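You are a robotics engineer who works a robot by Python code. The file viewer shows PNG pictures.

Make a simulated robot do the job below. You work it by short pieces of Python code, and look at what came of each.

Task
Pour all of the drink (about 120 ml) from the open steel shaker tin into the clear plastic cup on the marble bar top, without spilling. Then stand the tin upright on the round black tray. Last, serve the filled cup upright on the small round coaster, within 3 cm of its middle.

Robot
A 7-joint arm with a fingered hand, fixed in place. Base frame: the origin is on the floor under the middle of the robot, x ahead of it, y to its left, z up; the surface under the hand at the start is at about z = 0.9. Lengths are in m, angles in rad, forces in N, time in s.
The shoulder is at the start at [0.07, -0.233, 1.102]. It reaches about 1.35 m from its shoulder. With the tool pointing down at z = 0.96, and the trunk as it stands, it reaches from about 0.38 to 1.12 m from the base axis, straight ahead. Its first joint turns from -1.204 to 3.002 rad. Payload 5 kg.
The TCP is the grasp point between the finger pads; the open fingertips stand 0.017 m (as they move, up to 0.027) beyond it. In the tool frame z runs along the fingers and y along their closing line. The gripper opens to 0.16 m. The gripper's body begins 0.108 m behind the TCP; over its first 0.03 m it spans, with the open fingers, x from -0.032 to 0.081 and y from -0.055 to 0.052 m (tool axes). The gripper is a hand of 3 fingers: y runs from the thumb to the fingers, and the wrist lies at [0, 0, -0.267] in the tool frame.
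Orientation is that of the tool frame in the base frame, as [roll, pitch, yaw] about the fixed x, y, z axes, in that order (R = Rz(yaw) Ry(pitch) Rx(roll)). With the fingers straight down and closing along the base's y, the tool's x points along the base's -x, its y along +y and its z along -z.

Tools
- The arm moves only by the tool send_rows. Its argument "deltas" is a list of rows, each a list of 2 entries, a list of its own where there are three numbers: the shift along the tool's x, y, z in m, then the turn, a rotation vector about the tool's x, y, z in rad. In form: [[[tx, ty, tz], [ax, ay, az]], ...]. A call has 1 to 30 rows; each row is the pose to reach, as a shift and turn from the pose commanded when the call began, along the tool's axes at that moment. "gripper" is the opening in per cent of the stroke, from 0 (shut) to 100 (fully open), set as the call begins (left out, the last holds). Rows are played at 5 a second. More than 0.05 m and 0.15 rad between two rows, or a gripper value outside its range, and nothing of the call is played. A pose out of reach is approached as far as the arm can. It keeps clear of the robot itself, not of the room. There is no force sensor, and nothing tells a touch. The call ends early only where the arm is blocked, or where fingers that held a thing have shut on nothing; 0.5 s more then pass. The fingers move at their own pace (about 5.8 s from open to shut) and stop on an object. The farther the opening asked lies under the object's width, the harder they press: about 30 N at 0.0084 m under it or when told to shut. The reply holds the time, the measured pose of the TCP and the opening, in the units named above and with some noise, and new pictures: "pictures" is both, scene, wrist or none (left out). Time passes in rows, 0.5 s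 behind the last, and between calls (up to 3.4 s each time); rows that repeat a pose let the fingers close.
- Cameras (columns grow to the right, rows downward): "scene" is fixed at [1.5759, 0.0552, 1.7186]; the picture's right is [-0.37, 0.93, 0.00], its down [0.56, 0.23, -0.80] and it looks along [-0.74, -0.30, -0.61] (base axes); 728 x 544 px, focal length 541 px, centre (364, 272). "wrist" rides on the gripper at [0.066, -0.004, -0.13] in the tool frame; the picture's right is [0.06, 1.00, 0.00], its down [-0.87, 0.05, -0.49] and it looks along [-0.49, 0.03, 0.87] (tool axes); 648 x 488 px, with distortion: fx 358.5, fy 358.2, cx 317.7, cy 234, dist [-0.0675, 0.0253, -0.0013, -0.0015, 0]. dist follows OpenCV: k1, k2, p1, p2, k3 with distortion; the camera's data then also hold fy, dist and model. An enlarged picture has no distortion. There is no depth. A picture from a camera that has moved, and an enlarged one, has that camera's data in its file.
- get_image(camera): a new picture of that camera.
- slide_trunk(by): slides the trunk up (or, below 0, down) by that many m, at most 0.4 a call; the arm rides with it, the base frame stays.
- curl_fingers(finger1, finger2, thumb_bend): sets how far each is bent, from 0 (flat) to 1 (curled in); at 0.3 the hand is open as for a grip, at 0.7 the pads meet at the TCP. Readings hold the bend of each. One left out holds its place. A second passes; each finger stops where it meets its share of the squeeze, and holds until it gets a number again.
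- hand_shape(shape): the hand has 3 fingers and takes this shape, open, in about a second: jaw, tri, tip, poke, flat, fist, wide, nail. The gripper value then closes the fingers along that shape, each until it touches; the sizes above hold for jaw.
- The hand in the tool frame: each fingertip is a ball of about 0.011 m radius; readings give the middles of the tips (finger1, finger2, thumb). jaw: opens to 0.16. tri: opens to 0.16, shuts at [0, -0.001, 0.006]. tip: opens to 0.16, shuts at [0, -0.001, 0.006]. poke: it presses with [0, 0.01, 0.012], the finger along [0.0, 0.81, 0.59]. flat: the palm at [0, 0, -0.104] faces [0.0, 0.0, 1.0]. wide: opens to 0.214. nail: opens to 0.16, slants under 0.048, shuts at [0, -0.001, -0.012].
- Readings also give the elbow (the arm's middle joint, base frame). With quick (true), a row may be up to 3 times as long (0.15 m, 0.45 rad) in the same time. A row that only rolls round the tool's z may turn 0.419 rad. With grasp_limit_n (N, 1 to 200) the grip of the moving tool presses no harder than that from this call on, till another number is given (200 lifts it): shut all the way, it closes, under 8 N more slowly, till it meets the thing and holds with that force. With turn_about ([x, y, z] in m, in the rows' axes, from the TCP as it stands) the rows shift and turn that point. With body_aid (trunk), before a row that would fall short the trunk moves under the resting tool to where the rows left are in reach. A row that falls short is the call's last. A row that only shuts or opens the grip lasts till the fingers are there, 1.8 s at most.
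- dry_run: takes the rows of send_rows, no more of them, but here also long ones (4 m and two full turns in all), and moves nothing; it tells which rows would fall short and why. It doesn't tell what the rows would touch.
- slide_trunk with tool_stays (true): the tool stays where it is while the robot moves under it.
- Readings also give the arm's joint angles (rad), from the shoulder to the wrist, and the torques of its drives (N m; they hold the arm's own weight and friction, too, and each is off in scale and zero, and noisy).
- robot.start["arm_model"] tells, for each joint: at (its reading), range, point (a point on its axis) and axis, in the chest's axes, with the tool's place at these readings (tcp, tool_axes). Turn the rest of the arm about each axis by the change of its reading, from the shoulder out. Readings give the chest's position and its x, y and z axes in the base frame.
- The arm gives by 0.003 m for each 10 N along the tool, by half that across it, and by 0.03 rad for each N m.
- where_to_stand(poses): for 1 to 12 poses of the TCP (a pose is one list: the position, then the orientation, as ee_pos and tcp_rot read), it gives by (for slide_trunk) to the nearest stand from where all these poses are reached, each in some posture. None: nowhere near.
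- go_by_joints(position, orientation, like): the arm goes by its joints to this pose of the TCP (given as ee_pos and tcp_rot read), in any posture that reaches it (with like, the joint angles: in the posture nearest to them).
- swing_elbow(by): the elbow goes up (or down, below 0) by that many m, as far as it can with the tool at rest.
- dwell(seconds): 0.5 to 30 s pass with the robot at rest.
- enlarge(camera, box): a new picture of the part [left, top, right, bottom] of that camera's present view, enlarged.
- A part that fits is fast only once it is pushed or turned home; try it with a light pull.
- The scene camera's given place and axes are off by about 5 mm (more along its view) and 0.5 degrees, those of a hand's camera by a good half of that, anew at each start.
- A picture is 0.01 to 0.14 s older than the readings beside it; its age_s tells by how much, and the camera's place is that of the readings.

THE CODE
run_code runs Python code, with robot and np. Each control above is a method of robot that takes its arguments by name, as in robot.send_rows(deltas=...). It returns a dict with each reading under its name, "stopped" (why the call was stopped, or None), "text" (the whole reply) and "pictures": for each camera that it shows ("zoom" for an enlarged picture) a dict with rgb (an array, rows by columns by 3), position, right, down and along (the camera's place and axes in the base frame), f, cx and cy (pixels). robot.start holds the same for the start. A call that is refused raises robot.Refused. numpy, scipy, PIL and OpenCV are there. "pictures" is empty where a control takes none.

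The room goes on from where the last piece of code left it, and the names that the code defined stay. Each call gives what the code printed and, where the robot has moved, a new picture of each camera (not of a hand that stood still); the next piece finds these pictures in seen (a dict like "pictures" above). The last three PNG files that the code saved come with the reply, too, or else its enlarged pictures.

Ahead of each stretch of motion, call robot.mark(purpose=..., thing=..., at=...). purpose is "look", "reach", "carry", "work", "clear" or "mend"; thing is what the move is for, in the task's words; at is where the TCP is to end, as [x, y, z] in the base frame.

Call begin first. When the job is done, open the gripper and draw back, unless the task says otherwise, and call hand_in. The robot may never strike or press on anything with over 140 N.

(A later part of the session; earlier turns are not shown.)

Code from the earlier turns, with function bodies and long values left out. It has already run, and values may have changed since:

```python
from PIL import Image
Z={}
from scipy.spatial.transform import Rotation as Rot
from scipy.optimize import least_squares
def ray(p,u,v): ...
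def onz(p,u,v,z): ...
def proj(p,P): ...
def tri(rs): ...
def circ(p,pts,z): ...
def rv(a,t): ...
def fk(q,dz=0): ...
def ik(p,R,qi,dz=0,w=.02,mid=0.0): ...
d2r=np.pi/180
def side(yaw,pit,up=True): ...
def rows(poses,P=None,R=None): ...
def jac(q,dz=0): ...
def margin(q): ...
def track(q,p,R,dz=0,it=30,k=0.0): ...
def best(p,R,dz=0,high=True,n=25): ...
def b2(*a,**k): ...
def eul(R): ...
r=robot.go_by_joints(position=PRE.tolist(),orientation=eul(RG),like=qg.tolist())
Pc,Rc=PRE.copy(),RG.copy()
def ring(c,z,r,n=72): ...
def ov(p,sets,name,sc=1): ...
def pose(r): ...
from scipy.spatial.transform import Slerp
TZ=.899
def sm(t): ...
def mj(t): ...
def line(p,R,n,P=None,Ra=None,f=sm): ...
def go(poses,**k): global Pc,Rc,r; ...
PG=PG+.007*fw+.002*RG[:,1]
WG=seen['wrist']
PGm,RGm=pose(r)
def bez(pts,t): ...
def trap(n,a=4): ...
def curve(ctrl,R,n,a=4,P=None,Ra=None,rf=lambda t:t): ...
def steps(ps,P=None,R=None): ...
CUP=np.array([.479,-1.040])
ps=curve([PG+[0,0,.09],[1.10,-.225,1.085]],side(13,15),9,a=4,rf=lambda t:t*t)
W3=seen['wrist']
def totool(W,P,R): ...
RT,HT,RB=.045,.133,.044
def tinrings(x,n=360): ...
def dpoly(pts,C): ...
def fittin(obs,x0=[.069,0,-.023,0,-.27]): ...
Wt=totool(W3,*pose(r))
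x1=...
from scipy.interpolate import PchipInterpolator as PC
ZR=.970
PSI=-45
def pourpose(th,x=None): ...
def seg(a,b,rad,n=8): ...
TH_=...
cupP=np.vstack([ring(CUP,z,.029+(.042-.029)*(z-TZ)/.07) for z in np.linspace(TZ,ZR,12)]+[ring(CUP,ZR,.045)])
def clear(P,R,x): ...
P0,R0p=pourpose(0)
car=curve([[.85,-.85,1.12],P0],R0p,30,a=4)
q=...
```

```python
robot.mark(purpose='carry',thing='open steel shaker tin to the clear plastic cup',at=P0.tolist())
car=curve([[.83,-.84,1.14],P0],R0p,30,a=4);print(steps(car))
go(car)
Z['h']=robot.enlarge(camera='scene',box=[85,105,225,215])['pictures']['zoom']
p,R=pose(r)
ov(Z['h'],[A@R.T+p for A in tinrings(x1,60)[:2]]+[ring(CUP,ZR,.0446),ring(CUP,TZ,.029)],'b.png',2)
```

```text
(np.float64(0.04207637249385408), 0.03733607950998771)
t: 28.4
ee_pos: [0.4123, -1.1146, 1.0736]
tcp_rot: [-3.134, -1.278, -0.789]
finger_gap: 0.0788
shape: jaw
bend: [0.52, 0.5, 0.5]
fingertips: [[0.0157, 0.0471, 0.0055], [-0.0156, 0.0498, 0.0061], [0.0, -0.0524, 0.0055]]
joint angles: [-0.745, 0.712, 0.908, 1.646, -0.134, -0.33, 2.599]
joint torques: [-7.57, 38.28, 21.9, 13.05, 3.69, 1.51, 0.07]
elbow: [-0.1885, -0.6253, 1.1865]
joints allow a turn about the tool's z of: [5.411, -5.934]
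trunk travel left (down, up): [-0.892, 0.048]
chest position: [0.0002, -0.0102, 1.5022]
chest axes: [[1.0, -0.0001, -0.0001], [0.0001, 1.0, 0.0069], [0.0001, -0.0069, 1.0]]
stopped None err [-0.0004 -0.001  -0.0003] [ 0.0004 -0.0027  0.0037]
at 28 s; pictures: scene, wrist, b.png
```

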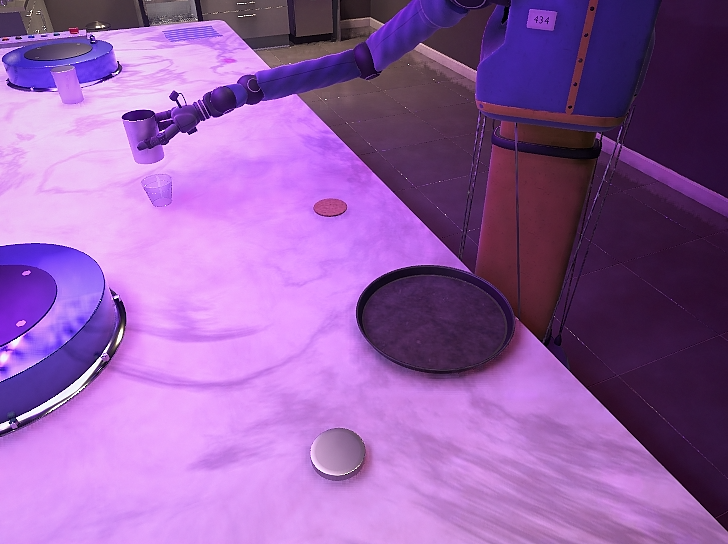

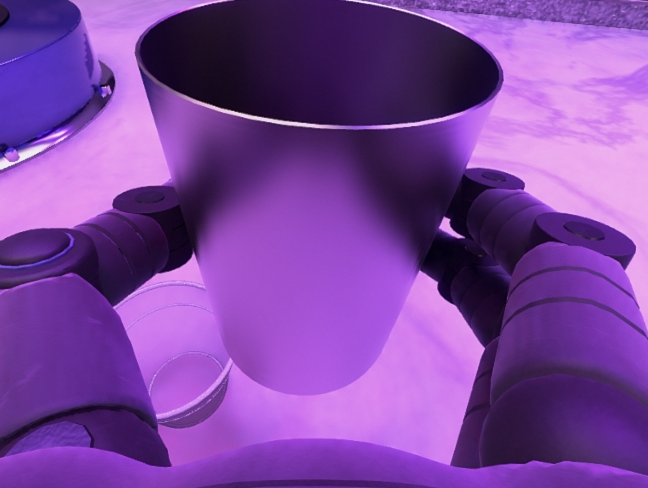

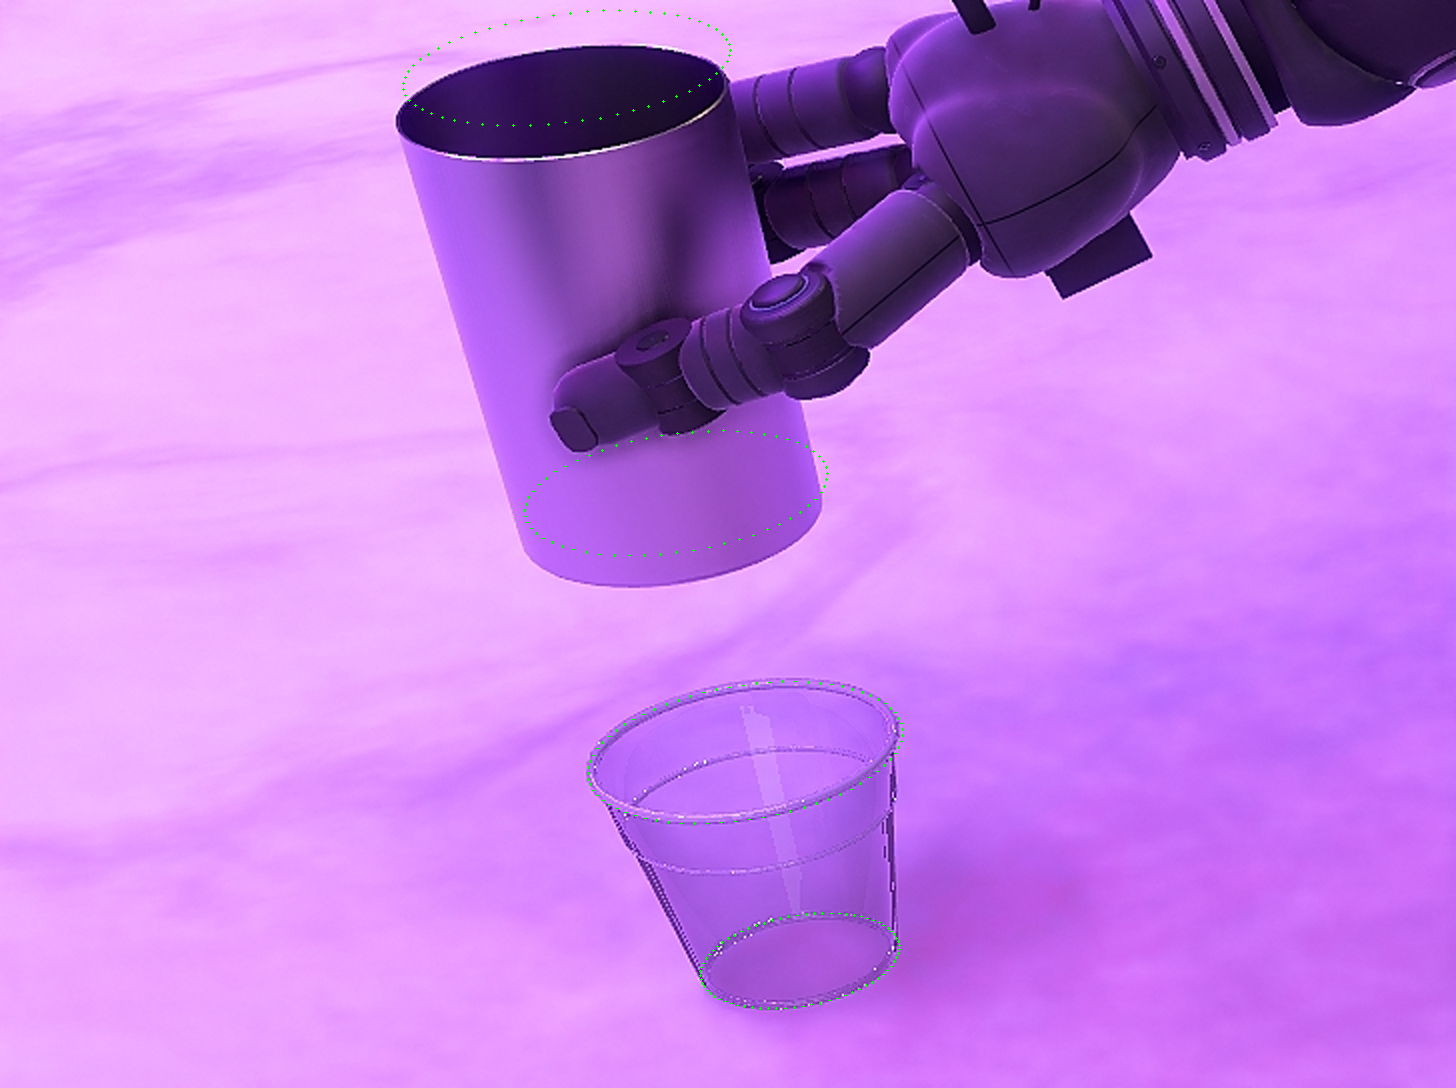

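```python
W4=seen['wrist'];ZH4=Z['h'];p4,R4=pose(r)
Z['wc']=robot.enlarge(camera='wrist',box=[60,265,290,440])['pictures']['zoom']
ov(Z['wc'],[ring(CUP,ZR,.0446),ring(CUP,TZ,.029)],'a.png',2)
```

```text
at 28 s; pictures: a.png
```

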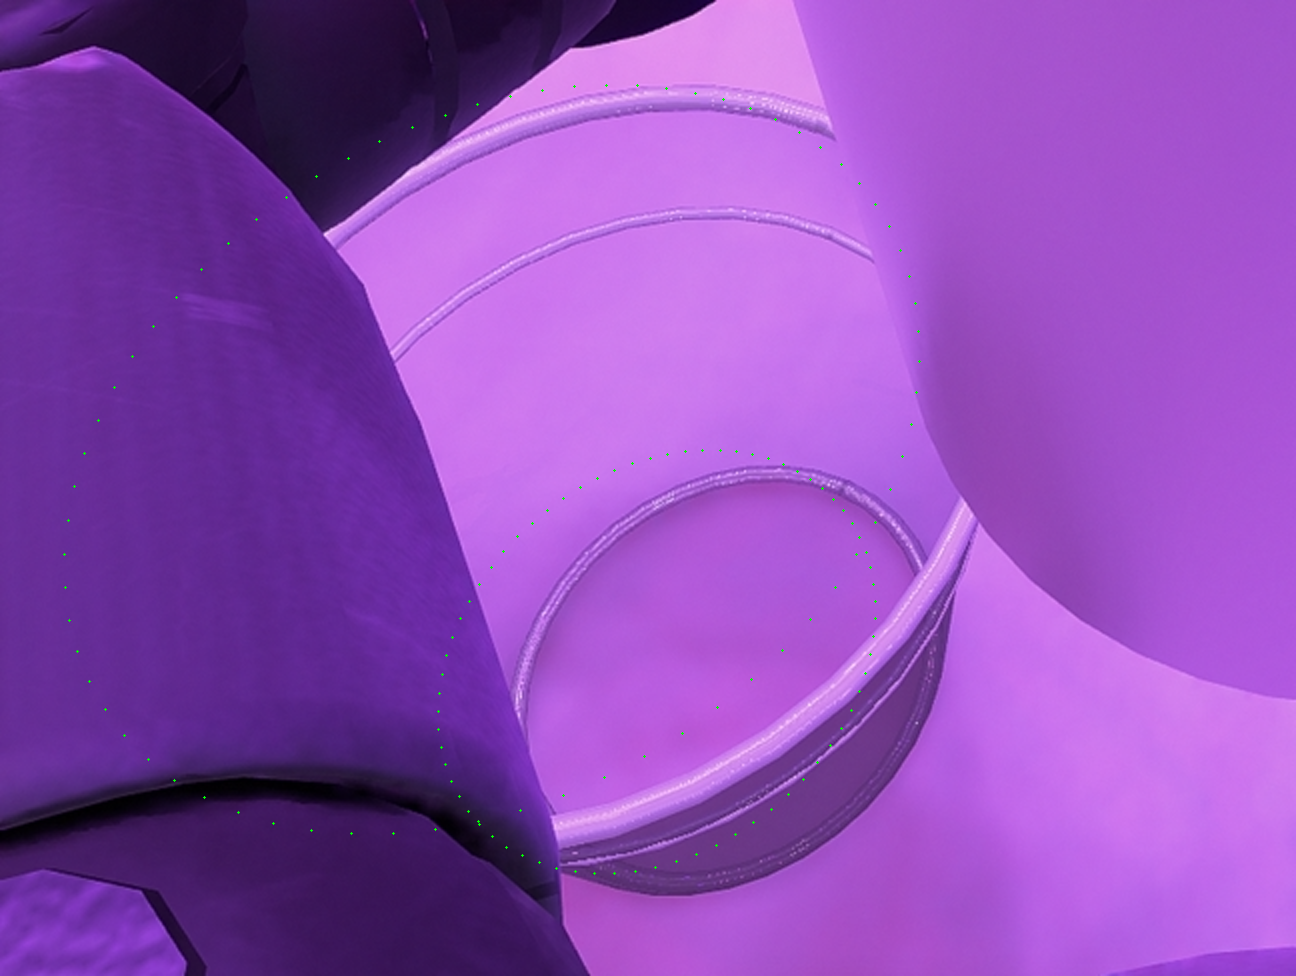

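```python
wrim=np.array([(328,232),(470,132),(680,85),(828,114),(978,518),(880,672),(740,780),(558,844)])/2
wbase=np.array([(512,690),(590,543),(770,464),(895,515),(943,660),(860,815),(680,895)])/2
for z in (.965,.97,.975,.98):print(z,circ(Z['wc'],wrim,z),circ(Z['wc'],wbase,z-.07))
Zc=dict(ZH4);Zc['cx']=Zc['cx']-3;Zc['cy']=Zc['cy']+17
srim=np.array([(587,772),(690,825),(902,727),(790,678),(670,700),(830,798)])/2
for z in (.965,.97,.975,.98):print(z,circ(Zc,srim,z))
Wt=totool(W4,p4,R4)
x1=fittin([(Wt,'rim',[(135,53),(170,92),(250,119),(350,130),(450,118),(503,79),(470,36),(400,10),(200,7)]),(Wt,'bot',[(231,359),(262,385),(310,395),(355,384),(378,361)])])
```

```text
0.965 (array([ 0.4747, -1.0468,  0.0467]), np.float64(0.0008)) (array([ 0.4723, -1.0458,  0.0295]), np.float64(0.0004))
0.97 (array([ 0.4716, -1.0465,  0.0456]), np.float64(0.0008)) (array([ 0.47  , -1.0456,  0.029 ]), np.float64(0.0004))
0.975 (array([ 0.4684, -1.0463,  0.0444]), np.float64(0.0007)) (array([ 0.4676, -1.0454,  0.0285]), np.float64(0.0004))
0.98 (array([ 0.4652, -1.046 ,  0.0433]), np.float64(0.0007)) (array([ 0.4653, -1.0453,  0.0279]), np.float64(0.0004))
0.965 (array([ 0.4529, -1.0604,  0.0465]), np.float64(0.0012))
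0.97 (array([ 0.4603, -1.053 ,  0.0462]), np.float64(0.0012))
0.975 (array([ 0.4678, -1.0456,  0.0459]), np.float64(0.0012))
0.98 (array([ 0.4752, -1.0382,  0.0456]), np.float64(0.0012))
rim c [ 0.0661 -0.0049 -0.0261] axis [ 0.956  -0.0035 -0.2933] pitch 17.055978466235178 roll -0.20174193400597243 res 2.0661848277611505
at 28 s; pictures: none, as the robot has not moved
```

```python
CUP=np.array([.468,-1.0458]);ZR=.976
robot.mark(purpose='work',thing='pour the drink from the tin into the clear plastic cup',at=pourpose(113)[0].tolist())
ps=[pourpose(62*u) for u in trap(16,4)]
d=Pc-pourpose(0)[0]
ps=[(P+d*max(0,1-(i+1)/4),R) for i,(P,R) in enumerate(ps)]
print(steps(ps));go(ps)
Z['h']=robot.enlarge(camera='scene',box=[95,120,215,215])['pictures']['zoom']
p,R=pose(r)
def cor(Zp):
    d=dict(Zp);k=Zp['f']/ZH4['f'];d['cx']=d['cx']-3*k;d['cy']=d['cy']+17*k;return d
ov(cor(Z['h']),[A@R.T+p for A in tinrings(x1,60)[:2]]+[ring(CUP,.975,.0446)],'b.png',2)
```

```text
(np.float64(0.008916673519338315), 0.08244081040301006)
t: 32.4
ee_pos: [0.3901, -1.134, 1.0288]
tcp_rot: [1.733, -0.466, 0.448]
finger_gap: 0.0787
shape: jaw
bend: [0.52, 0.5, 0.5]
fingertips: [[0.0157, 0.0471, 0.0055], [-0.0156, 0.0498, 0.0061], [-0.0004, -0.054, 0.0049]]
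joint angles: [-0.852, 0.881, 0.527, 1.567, 0.534, -0.503, 1.621]
joint torques: [-4.77, 35.05, 21.72, 8.56, 3.87, 1.17, 0.04]
elbow: [-0.1638, -0.6769, 1.2535]
joints allow a turn about the tool's z of: [6.283, -4.887]
trunk travel left (down, up): [-0.892, 0.048]
chest position: [0.0006, -0.0105, 1.5021]
chest axes: [[1.0, 0.0, -0.0003], [0.0, 1.0, 0.0071], [0.0003, -0.0071, 1.0]]
stopped None err [ 0.0016 -0.0009 -0.0014] [0.0063 0.0024 0.0004]
at 33 s; pictures: scene, wrist, b.png
```

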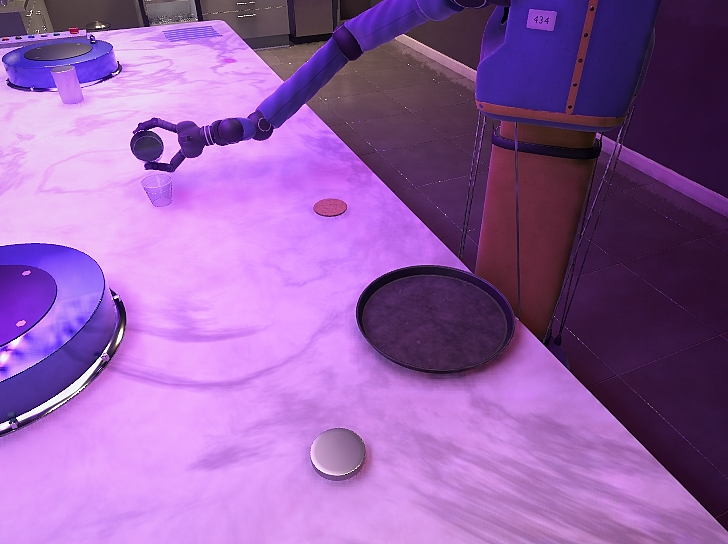

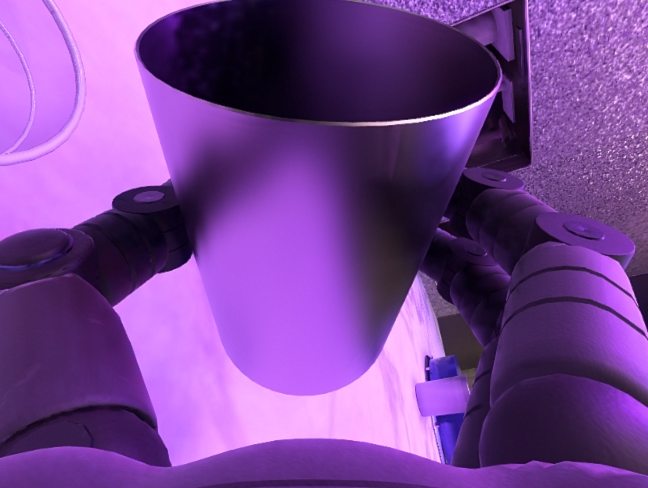

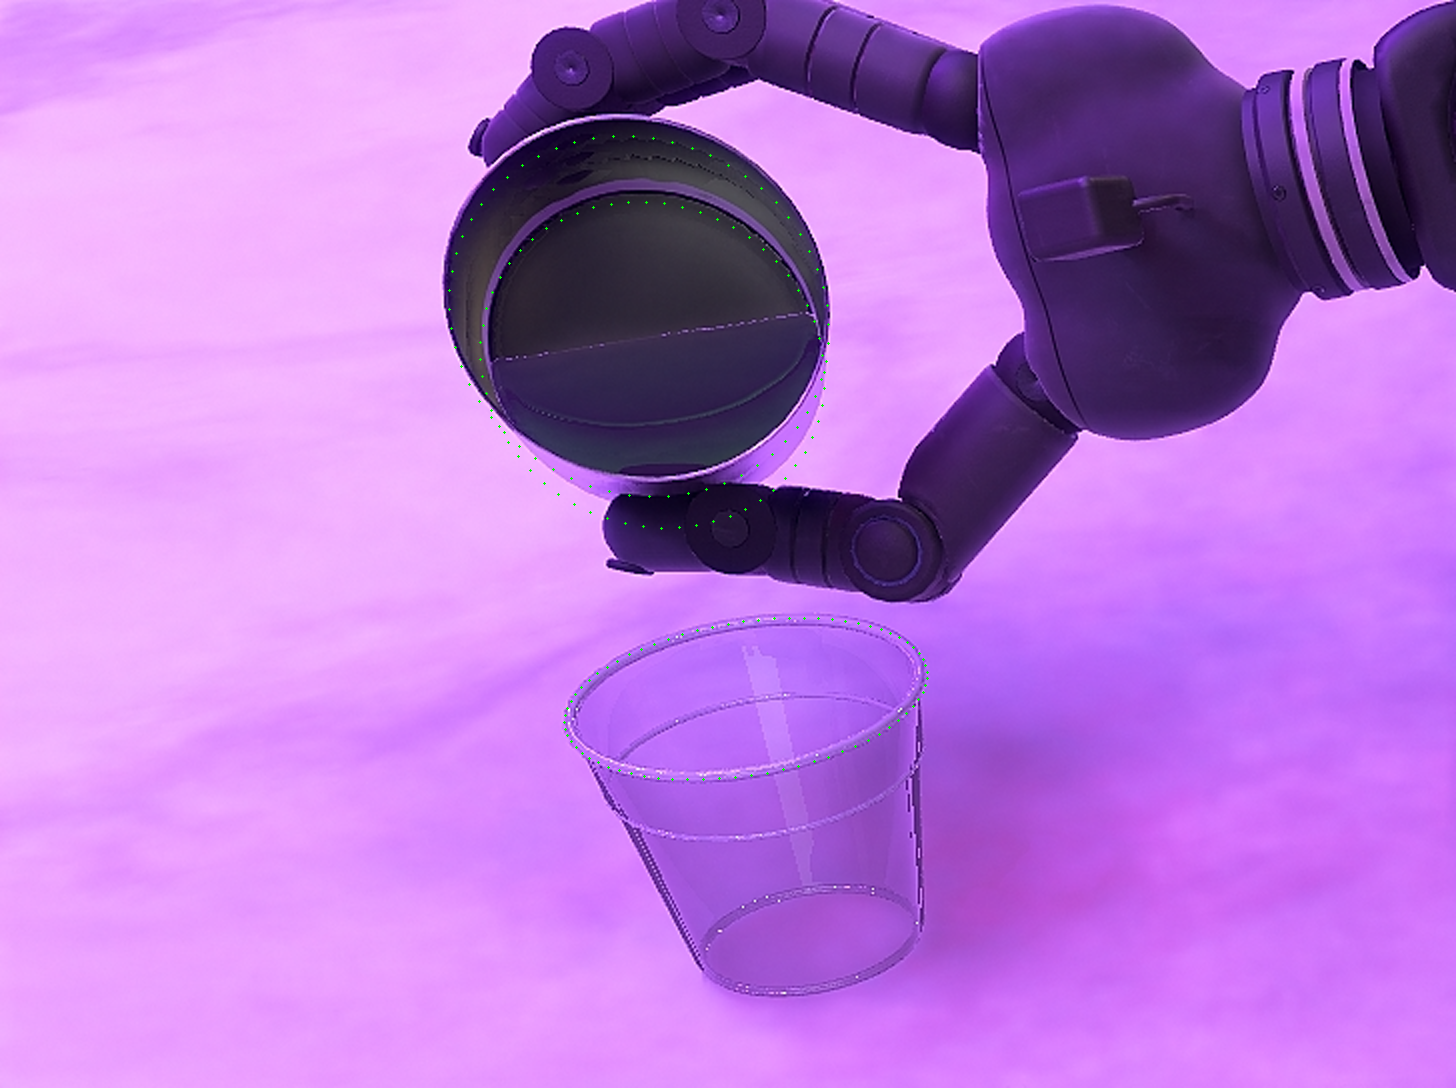

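```python
W5=seen['wrist'];p5,R5=pose(r)
Wt=totool(W5,p5,R5)
x2=fittin([(Wt,'rim',[(135,52),(170,90),(250,116),(350,126),(450,114),(502,76),(470,34),(400,9),(200,7)]),(Wt,'bot',[(230,359),(262,386),(310,395),(355,384),(377,361)])])
lip=p5+R5@(x2[:3]+[0,-RT,0]);print('lip',lip,lip-np.r_[CUP,ZR])
ov(W5,[ring(CUP,.975,.0446),[lip-[0,0,h] for h in np.linspace(0,.04,9)]]+[A@R5.T+p5 for A in tinrings(x2,60)[:2]],'a.png',2)
for z in (.97,.975,.98):print(z,circ(W5,[(68,0),(82,40),(87,80),(80,120),(50,152),(0,167)],z))
ov(Z['h'],[np.array(r['fingertips'])@R5.T+p5]+[A@R5.T+p5 for A in tinrings(x2,60)[:1]]+[ring(CUP,.975,.0446),[lip-[0,0,h] for h in np.linspace(0,.04,9)]],'b.png',2)
```

```text
rim c [ 0.0666 -0.0029 -0.0251] axis [ 0.9579 -0.0062 -0.287 ] pitch 16.681000012698124 roll -0.3563411745873054 res 2.154946018415906
lip [ 0.4471 -1.0705  1.0201] [-0.0209 -0.0247  0.0441]
0.97 (array([ 0.48  , -1.0407,  0.0579]), np.float64(0.0006))
0.975 (array([ 0.4753, -1.0385,  0.0551]), np.float64(0.0005))
0.98 (array([ 0.4706, -1.0363,  0.0523]), np.float64(0.0005))
at 33 s; pictures: a.png, b.png
```

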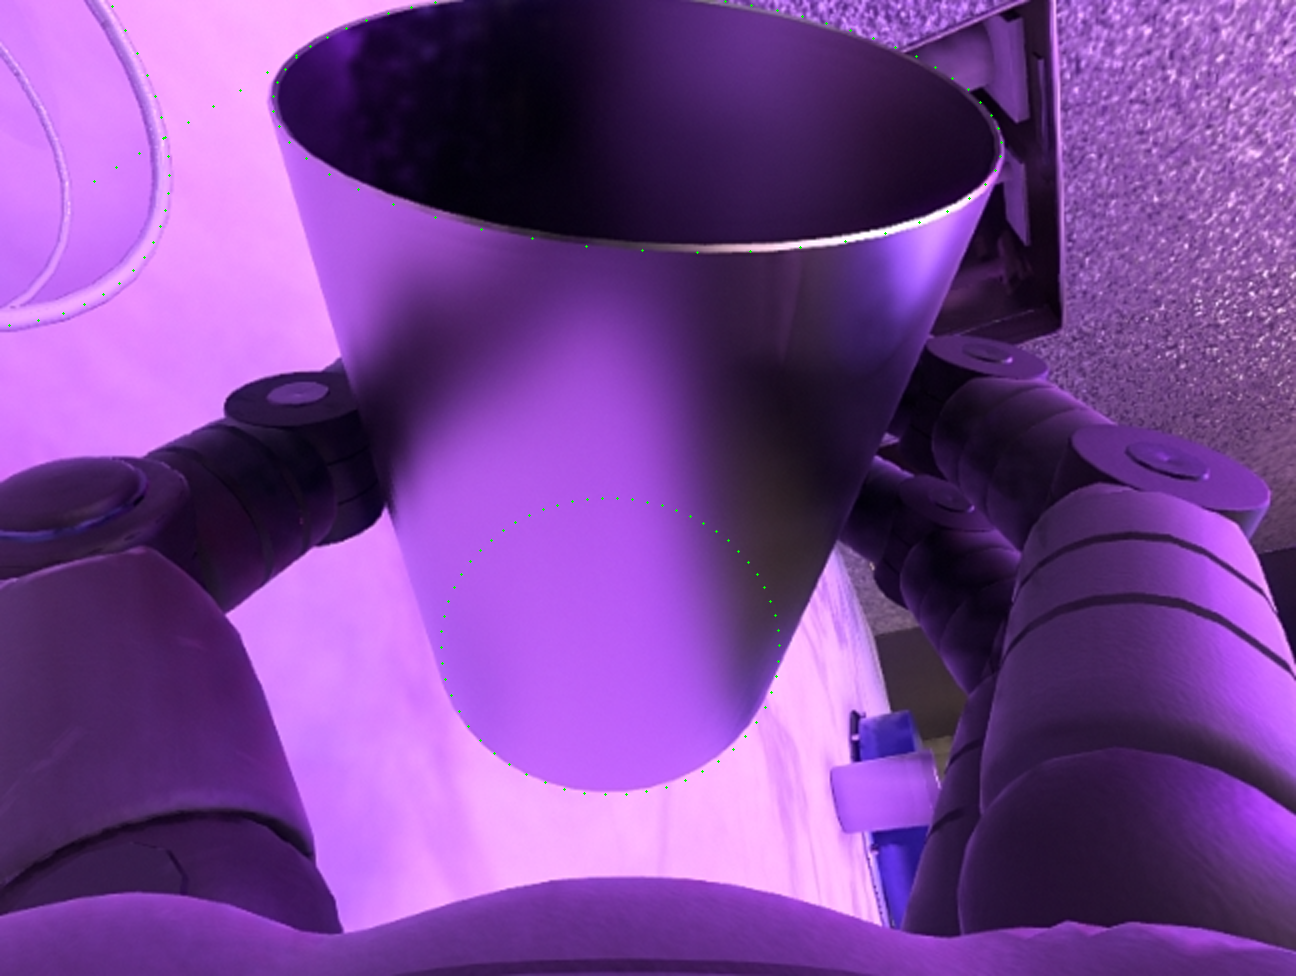

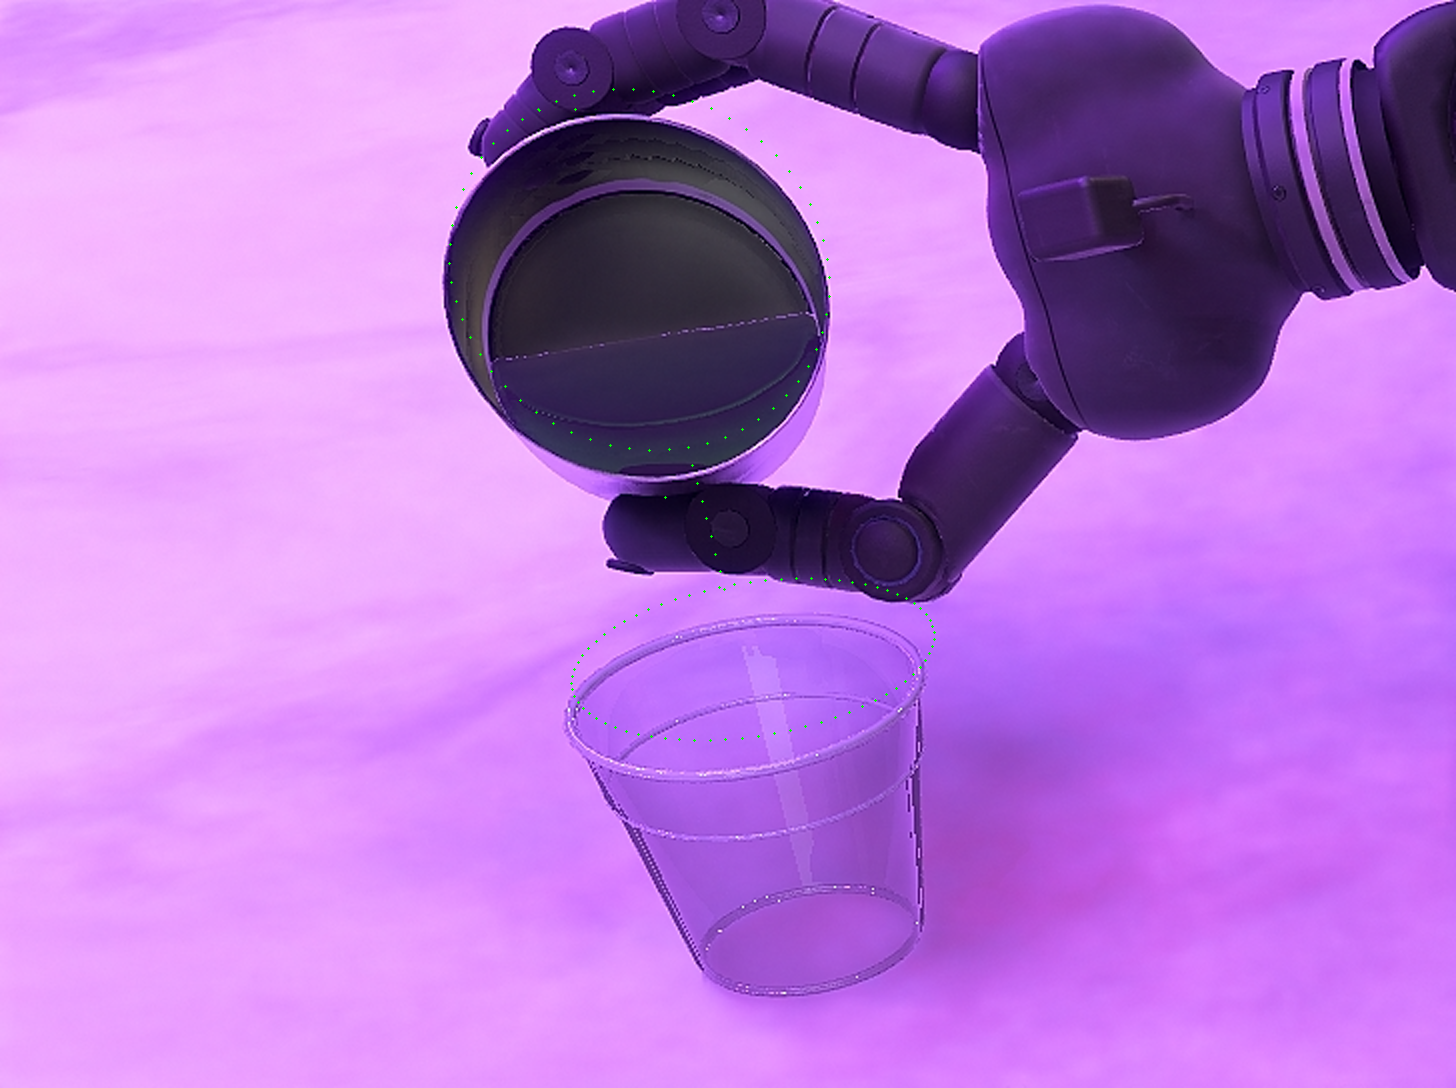

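```python
x1=x2.copy()
lv=np.array([1,1,0])/2**.5
def pp(th,k=1):
    P,R=pourpose(th);return P+k*(.004*lv-[0,0,.002]),R
ths=list(PC([0,2,6,9,30],[62,64.5,71,73.5,86])(np.arange(1,31)))
ps=[pp(t,min(1,(i+1)/4)) for i,t in enumerate(ths)]
print(steps(ps));go(ps)
Z['h']=robot.enlarge(camera='scene',box=[95,120,215,215])['pictures']['zoom']
```

```text
(np.float64(0.0042293765067694), 0.031559768541874915)
t: 38.9
ee_pos: [0.4088, -1.1124, 1.035]
tcp_rot: [1.596, -0.071, 0.496]
finger_gap: 0.0787
shape: jaw
bend: [0.52, 0.5, 0.49]
fingertips: [[0.0157, 0.0471, 0.0055], [-0.0156, 0.0498, 0.0061], [-0.0004, -0.054, 0.0049]]
joint angles: [-0.82, 0.97, 0.323, 1.543, 0.824, -0.545, 1.203]
joint torques: [-2.04, 36.74, 20.1, 6.86, 3.71, 1.18, 0.17]
elbow: [-0.1309, -0.7028, 1.2638]
joints allow a turn about the tool's z of: [4.189, -5.061]
trunk travel left (down, up): [-0.892, 0.048]
chest position: [0.002, -0.0105, 1.5008]
chest axes: [[1.0, 0.0, -0.0005], [0.0, 1.0, 0.0071], [0.0005, -0.0071, 1.0]]
stopped None err [-0.0009 -0.0013 -0.0006] [ 0.0065 -0.0012  0.0028]
at 39 s; pictures: scene, wrist, 039_zoom.png
```

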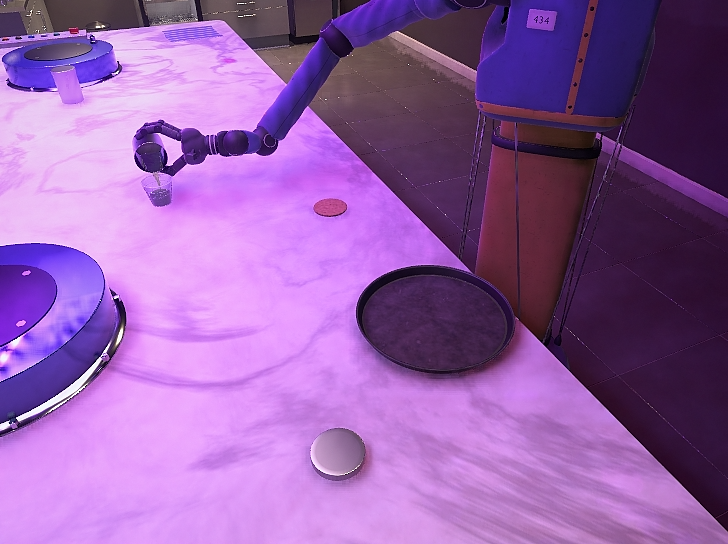

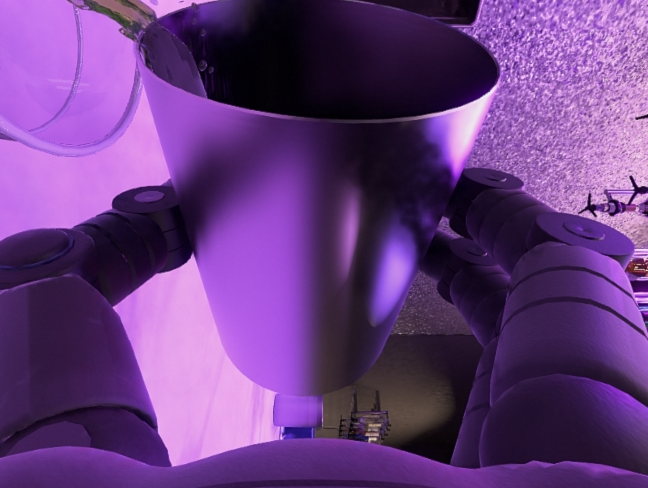

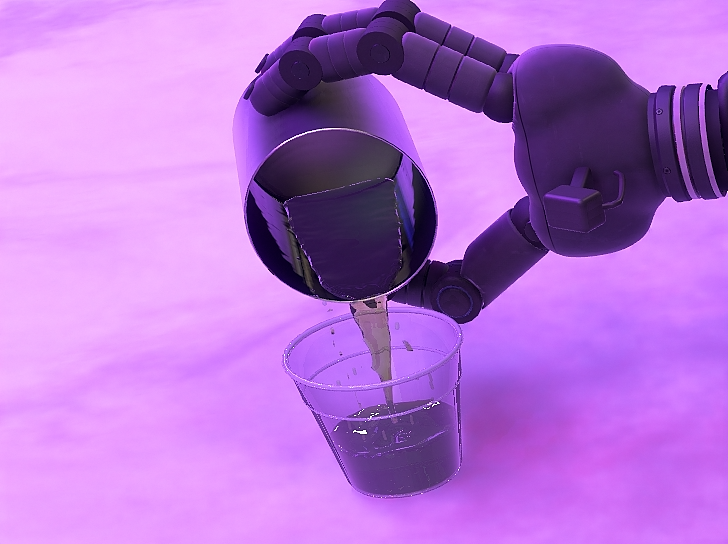

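```python
ths=list(PC([0,9,14,21,23,30],[86,92.5,99,111,112,112])(np.arange(1,31)))
ps=[pp(t) for t in ths]
print(steps(ps));go(ps)
Z['h']=robot.enlarge(camera='scene',box=[95,120,215,215])['pictures']['zoom']
```

```text
(np.float64(0.0035820864688289934), 0.03586013590646761)
t: 48.7
ee_pos: [0.4336, -1.0872, 1.0614]
tcp_rot: [1.456, 0.364, 0.474]
finger_gap: 0.0787
shape: jaw
bend: [0.52, 0.5, 0.49]
fingertips: [[0.0157, 0.0471, 0.0055], [-0.0156, 0.0498, 0.0061], [-0.0004, -0.054, 0.0049]]
joint angles: [-0.766, 1.065, 0.129, 1.522, 1.079, -0.562, 0.731]
joint torques: [0.47, 38.47, 18.12, 4.98, 3.44, 1.12, 0.03]
elbow: [-0.088, -0.7285, 1.2836]
joints allow a turn about the tool's z of: [4.363, -4.014]
trunk travel left (down, up): [-0.892, 0.048]
chest position: [0.0011, -0.0092, 1.5022]
chest axes: [[1.0, 0.0, -0.0007], [0.0, 1.0, 0.0071], [0.0007, -0.0071, 1.0]]
stopped None err [-0.0006 -0.0006 -0.0016] [ 0.0019 -0.0024  0.001 ]
at 49 s; pictures: scene, wrist, 042_zoom.png
```

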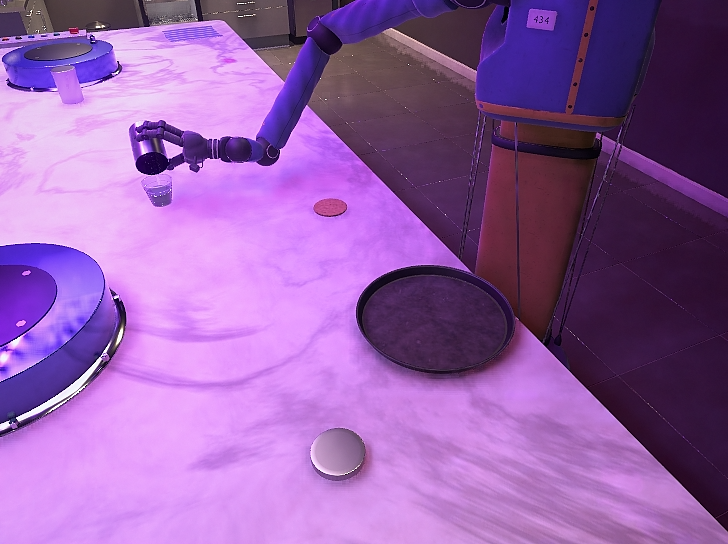

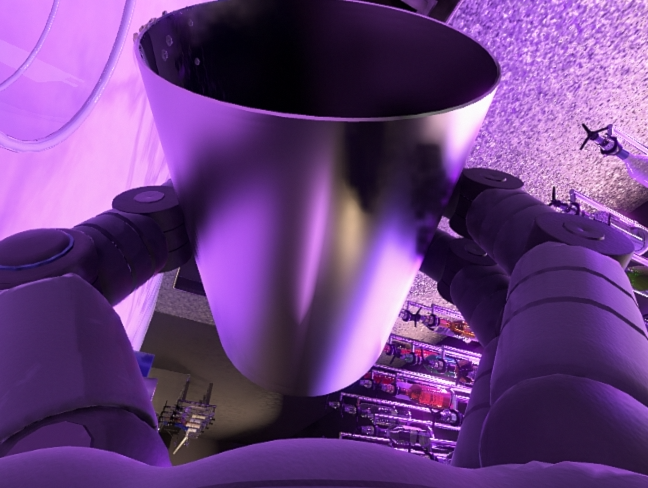

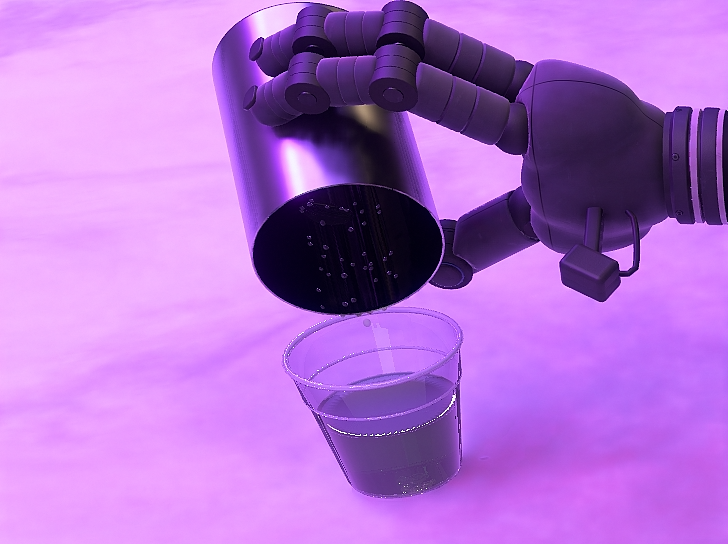

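```python
Z['c2']=robot.enlarge(camera='scene',box=[115,160,205,225])['pictures']['zoom'];Image.fromarray(Z['c2']['rgb']).save('a.png')
W6=seen['wrist'];Wt=totool(W6,*pose(r))
x3=fittin([(Wt,'rim',[(134,46),(170,84),(250,110),(350,121),(450,110),(501,72),(470,31),(400,7),(200,4)]),(Wt,'bot',[(230,359),(262,387),(310,396),(355,385),(378,361)])])
TRAY=np.array([.681,-.134])
PU=np.array([.405,-1.105,1.11])
unt=[]
for u in trap(17,4):
    th=112*(1-u);P,R=pp(max(th,0));w=sm(np.clip((92-th)/92,0,1)**.8)
    P1=pp(max(th,70))[0]
    unt.append((P1+(PU-P1)*w,R))
print(steps(unt))
RTr=side(38,16.3);PH=np.r_[TRAY,1.0]
car=curve([[.62,-.75,1.16],[.681,-.16,1.16],PH],RTr,30,a=4,P=unt[-1][0],Ra=unt[-1][1],rf=lambda t:min(1,t*1.08));print(steps(car,*unt[-1]))
TZ=.904
cupP=np.vstack([ring(CUP,z,.029+(.042-.029)*(z-TZ)/.07) for z in np.linspace(TZ,ZR,12)]+[ring(CUP,ZR,.045)])
q=np.array(r['joint angles'])
for i,(P,R) in enumerate(unt+car):
    q,e=track(q,P,R,.4,k=.05)
    if i%2==0:print(i,P,q.round(2),fk(q,.4)[2][3].round(2),np.round(clear(P,R,x3),3))
print(robot.dry_run(deltas=rows((unt+car)[::2]))['text'])
```

```text
rim c [ 0.068  -0.0029 -0.0246] axis [ 0.9589 -0.0045 -0.2836] pitch 16.477322640302447 roll -0.2593172247082714 res 1.6203376225653663
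(np.float64(0.013380454096541327), 0.13838256855097453)
(np.float64(0.03913000137261004), 0.057676634572297734)
0 [ 0.4325 -1.0883  1.0617] [-0.76  1.06  0.13  1.5   1.05 -0.56  0.78] [-0.09 -0.73  1.28] [0.028 0.018 0.088]
2 [ 0.4213 -1.0995  1.0509] [-0.78  1.03  0.21  1.51  0.95 -0.56  0.98] [-0.1  -0.72  1.28] [0.022 0.017 0.088]
4 [ 0.4079 -1.1123  1.0381] [-0.82  0.97  0.33  1.52  0.8  -0.54  1.26] [-0.13 -0.7   1.27] [0.019 0.017 0.081]
6 [ 0.4003 -1.1175  1.0487] [-0.86  0.91  0.49  1.58  0.61 -0.53  1.52] [-0.16 -0.69  1.26] [0.04  0.013 0.079]
8 [ 0.4019 -1.1132  1.0696] [-0.87  0.85  0.64  1.65  0.39 -0.53  1.77] [-0.18 -0.67  1.25] [0.057 0.031 0.092]
10 [ 0.4034 -1.1094  1.0886] [-0.84  0.78  0.78  1.69  0.18 -0.51  2.03] [-0.19 -0.65  1.23] [0.057 0.065 0.108]
12 [ 0.4044 -1.1065  1.1027] [-0.8   0.74  0.88  1.7  -0.02 -0.46  2.28] [-0.2  -0.63  1.21] [0.057 0.095 0.125]
14 [ 0.4049 -1.1051  1.1093] [-0.75  0.7   0.96  1.69 -0.17 -0.39  2.51] [-0.19 -0.62  1.19] [0.068 0.115 0.14 ]
16 [ 0.405 -1.105  1.11 ] [-0.73  0.69  0.98  1.68 -0.22 -0.36  2.59] [-0.19 -0.61  1.18] [0.073 0.121 0.145]
18 [ 0.4198 -1.0798  1.1134] [-0.74  0.68  0.97  1.72 -0.23 -0.36  2.6 ] [-0.19 -0.61  1.18] [0.076 0.127 0.148]
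20 [ 0.4528 -1.0175  1.1208] [-0.75  0.67  0.95  1.81 -0.26 -0.34  2.6 ] [-0.2  -0.61  1.18] [0.084 0.134 0.156]
22 [ 0.4854 -0.9467  1.1276] [-0.76  0.67  0.92  1.91 -0.29 -0.33  2.6 ] [-0.21 -0.6   1.18] [0.092 0.171 0.163]
24 [ 0.5147 -0.8744  1.1329] [-0.77  0.67  0.88  1.99 -0.31 -0.32  2.6 ] [-0.21 -0.6   1.18] [0.133 0.229 0.168]
26 [ 0.541  -0.8008  1.1367] [-0.76  0.67  0.83  2.07 -0.33 -0.31  2.6 ] [-0.2  -0.6   1.18] [0.196 0.296 0.172]
28 [ 0.5647 -0.7262  1.1389] [-0.75  0.68  0.77  2.14 -0.35 -0.3   2.59] [-0.2  -0.61  1.18] [0.267 0.366 0.174]
30 [ 0.5862 -0.651   1.1394] [-0.73  0.71  0.7   2.2  -0.36 -0.3   2.57] [-0.18 -0.62  1.18] [0.34  0.427 0.174]
32 [ 0.6056 -0.5751  1.1378] [-0.69  0.73  0.6   2.24 -0.36 -0.3   2.55] [-0.16 -0.62  1.17] [0.415 0.486 0.173]
34 [ 0.623  -0.499   1.1339] [-0.62  0.76  0.49  2.28 -0.37 -0.31  2.53] [-0.13 -0.63  1.16] [0.489 0.545 0.169]
36 [ 0.6387 -0.4226  1.1271] [-0.53  0.78  0.35  2.3  -0.38 -0.32  2.49] [-0.1  -0.64  1.15] [0.564 0.605 0.162]
38 [ 0.6526 -0.3464  1.1161] [-0.42  0.78  0.2   2.3  -0.4  -0.33  2.45] [-0.06 -0.63  1.13] [0.639 0.664 0.151]
40 [ 0.6646 -0.271   1.0992] [-0.3   0.76  0.04  2.27 -0.43 -0.33  2.4 ] [-0.01 -0.62  1.1 ] [0.712 0.723 0.134]
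42 [ 0.6745 -0.1985  1.0717] [-0.19  0.7  -0.1   2.22 -0.47 -0.31  2.33] [ 0.02 -0.59  1.07] [0.782 0.778 0.107]
44 [ 0.6803 -0.1446  1.0271] [-0.16  0.61 -0.2   2.16 -0.44 -0.32  2.21] [ 0.04 -0.55  1.04] [0.835 0.823 0.062]
46 [ 0.681 -0.134  1.   ] [-0.16  0.58 -0.22  2.12 -0.42 -0.3   2.15] [ 0.03 -0.54  1.03] [0.845 0.831 0.035]
every row is in reach
fingertips at the last pose, as now bent (base frame): [[0.718, -0.165, 1.013], [0.713, -0.173, 0.984], [0.651, -0.089, 0.999]]
at 50 s; pictures: scene, wrist, a.png
```

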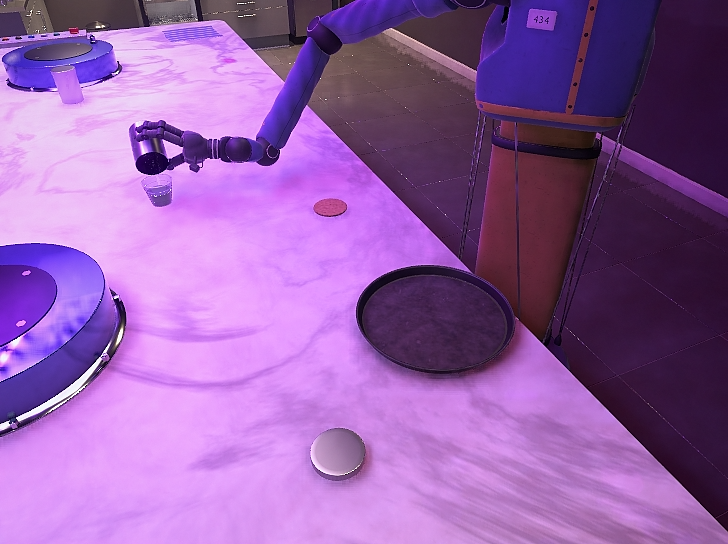

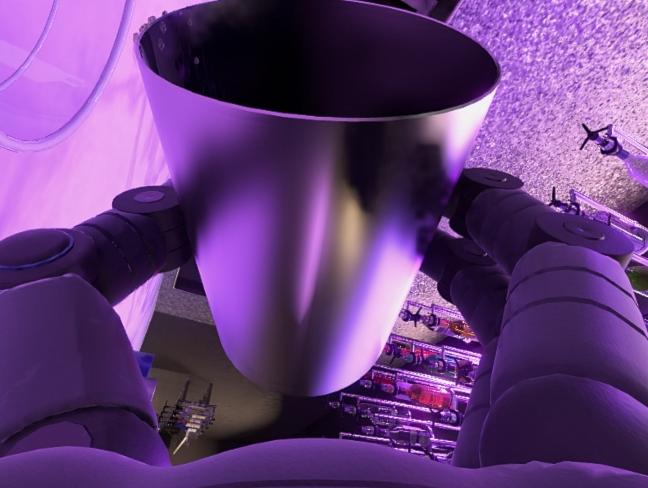

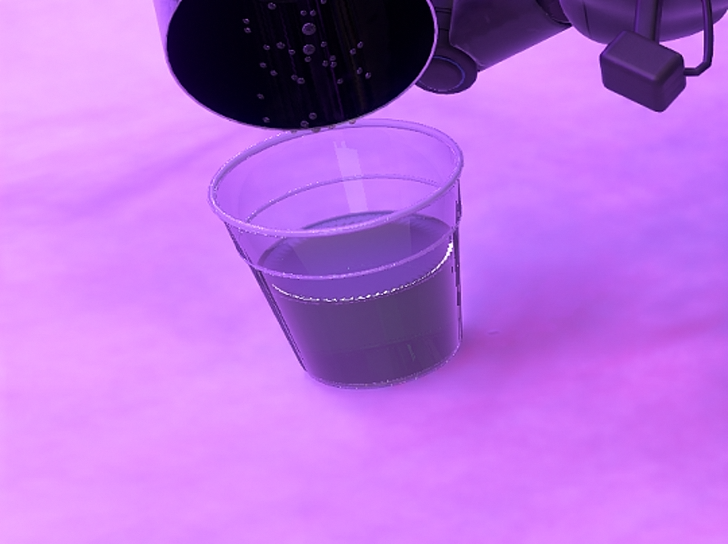

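```python
unt=[]
for u in trap(17,4):
    th=112*(1-u);P,R=pp(max(th,0));w=sm(np.clip((92-th)/92,0,1)**.8);w2=sm(np.clip((45-th)/45,0,1))
    P1=pp(max(th,58))[0]
    unt.append((P1+(PU-P1)*[w2,w2,w],R))
print(steps(unt),np.min([clear(P,R,x3) for P,R in unt],0))
robot.mark(purpose='carry',thing='empty tin to the round black tray',at=[*TRAY,.969])
go(unt)
if r['stopped'] is None:
    go(curve([[.62,-.75,1.14],[.681,-.16,1.14],PH],RTr,28,a=4,rf=lambda t:min(1,t*1.08)))
Z['h']=robot.enlarge(camera='scene',box=[340,225,530,385])['pictures']['zoom']
```

```text
(np.float64(0.01500564431908457), 0.13838256855097453) [0.0174 0.0153 0.0775]
t: 53.3
ee_pos: [0.4045, -1.1047, 1.1106]
tcp_rot: [-3.135, -1.277, -0.795]
finger_gap: 0.0787
shape: jaw
bend: [0.52, 0.5, 0.5]
fingertips: [[0.0157, 0.0471, 0.0055], [-0.0156, 0.0498, 0.0061], [-0.0004, -0.0539, 0.0045]]
joint angles: [-0.714, 0.67, 1.0, 1.71, -0.243, -0.382, 2.578]
joint torques: [-8.29, 37.84, 19.97, 13.64, 3.37, 1.34, 0.01]
elbow: [-0.1888, -0.6069, 1.169]
joints allow a turn about the tool's z of: [5.411, -5.934]
trunk travel left (down, up): [-0.892, 0.048]
chest position: [-0.0005, -0.0101, 1.5016]
chest axes: [[1.0, 0.0, 0.0], [0.0, 1.0, 0.0067], [0.0, -0.0067, 1.0]]
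stopped None err [-0.0005  0.0003  0.0006] [ 0.0032  0.0005 -0.0033]
t: 60.1
ee_pos: [0.6799, -0.1352, 1.0003]
tcp_rot: [-3.141, -1.288, 0.664]
finger_gap: 0.0787
shape: jaw
bend: [0.52, 0.5, 0.5]
fingertips: [[0.0157, 0.0471, 0.0055], [-0.0156, 0.0498, 0.0061], [-0.0004, -0.0539, 0.0045]]
joint angles: [-0.175, 0.548, -0.192, 2.124, -0.456, -0.316, 2.135]
joint torques: [14.28, 17.55, 9.7, 19.36, 2.16, 2.06, 0.02]
elbow: [0.0222, -0.5188, 1.0197]
joints allow a turn about the tool's z of: [0.873, -5.411]
trunk travel left (down, up): [-0.892, 0.048]
chest position: [0.0025, -0.0053, 1.5017]
chest axes: [[1.0, 0.0, -0.0019], [0.0, 1.0, 0.0041], [0.0019, -0.0041, 1.0]]
stopped None err [-0.0011 -0.0012  0.0003] [ 0.0012 -0.0012  0.0013]
at 60 s; pictures: scene, wrist, 049_zoom.png
```

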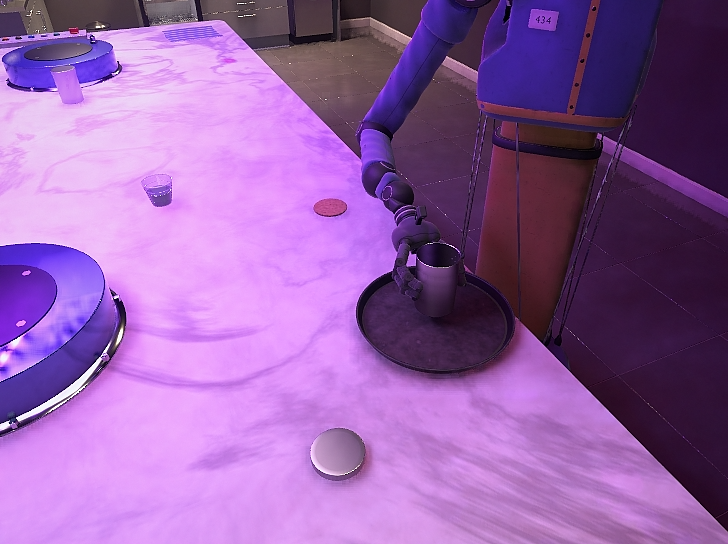

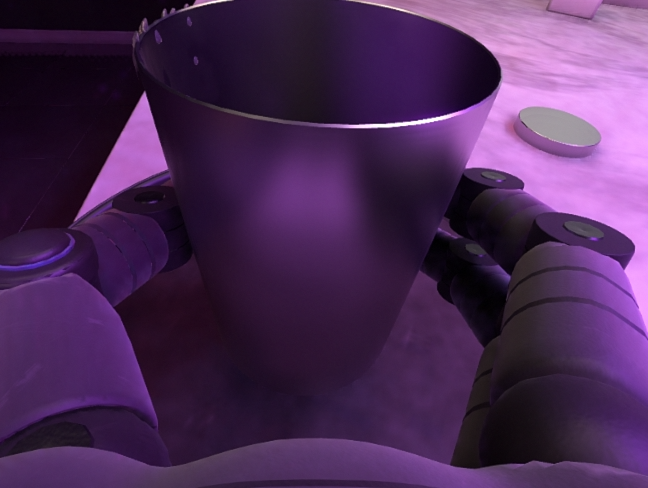

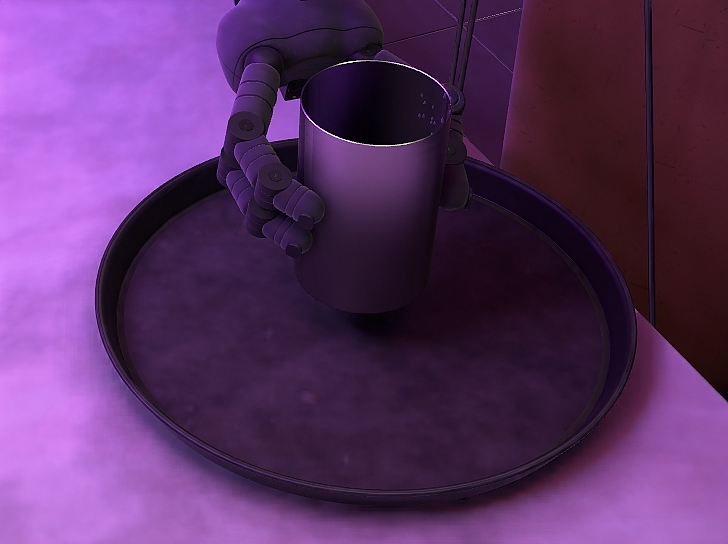

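```python
W7=seen['wrist'];p7,R7=pose(r)
ov(Z['h'],[A@R7.T+p7 for A in tinrings(x2,60)[:2]],'a.png',2)
Z['wr']=robot.enlarge(camera='wrist',box=[60,150,190,245])['pictures']['zoom']
Image.fromarray(np.clip(Z['wr']['rgb']*1.5,0,255).astype('uint8')).save('b.png')
```

```text
at 60 s; pictures: a.png, b.png
```

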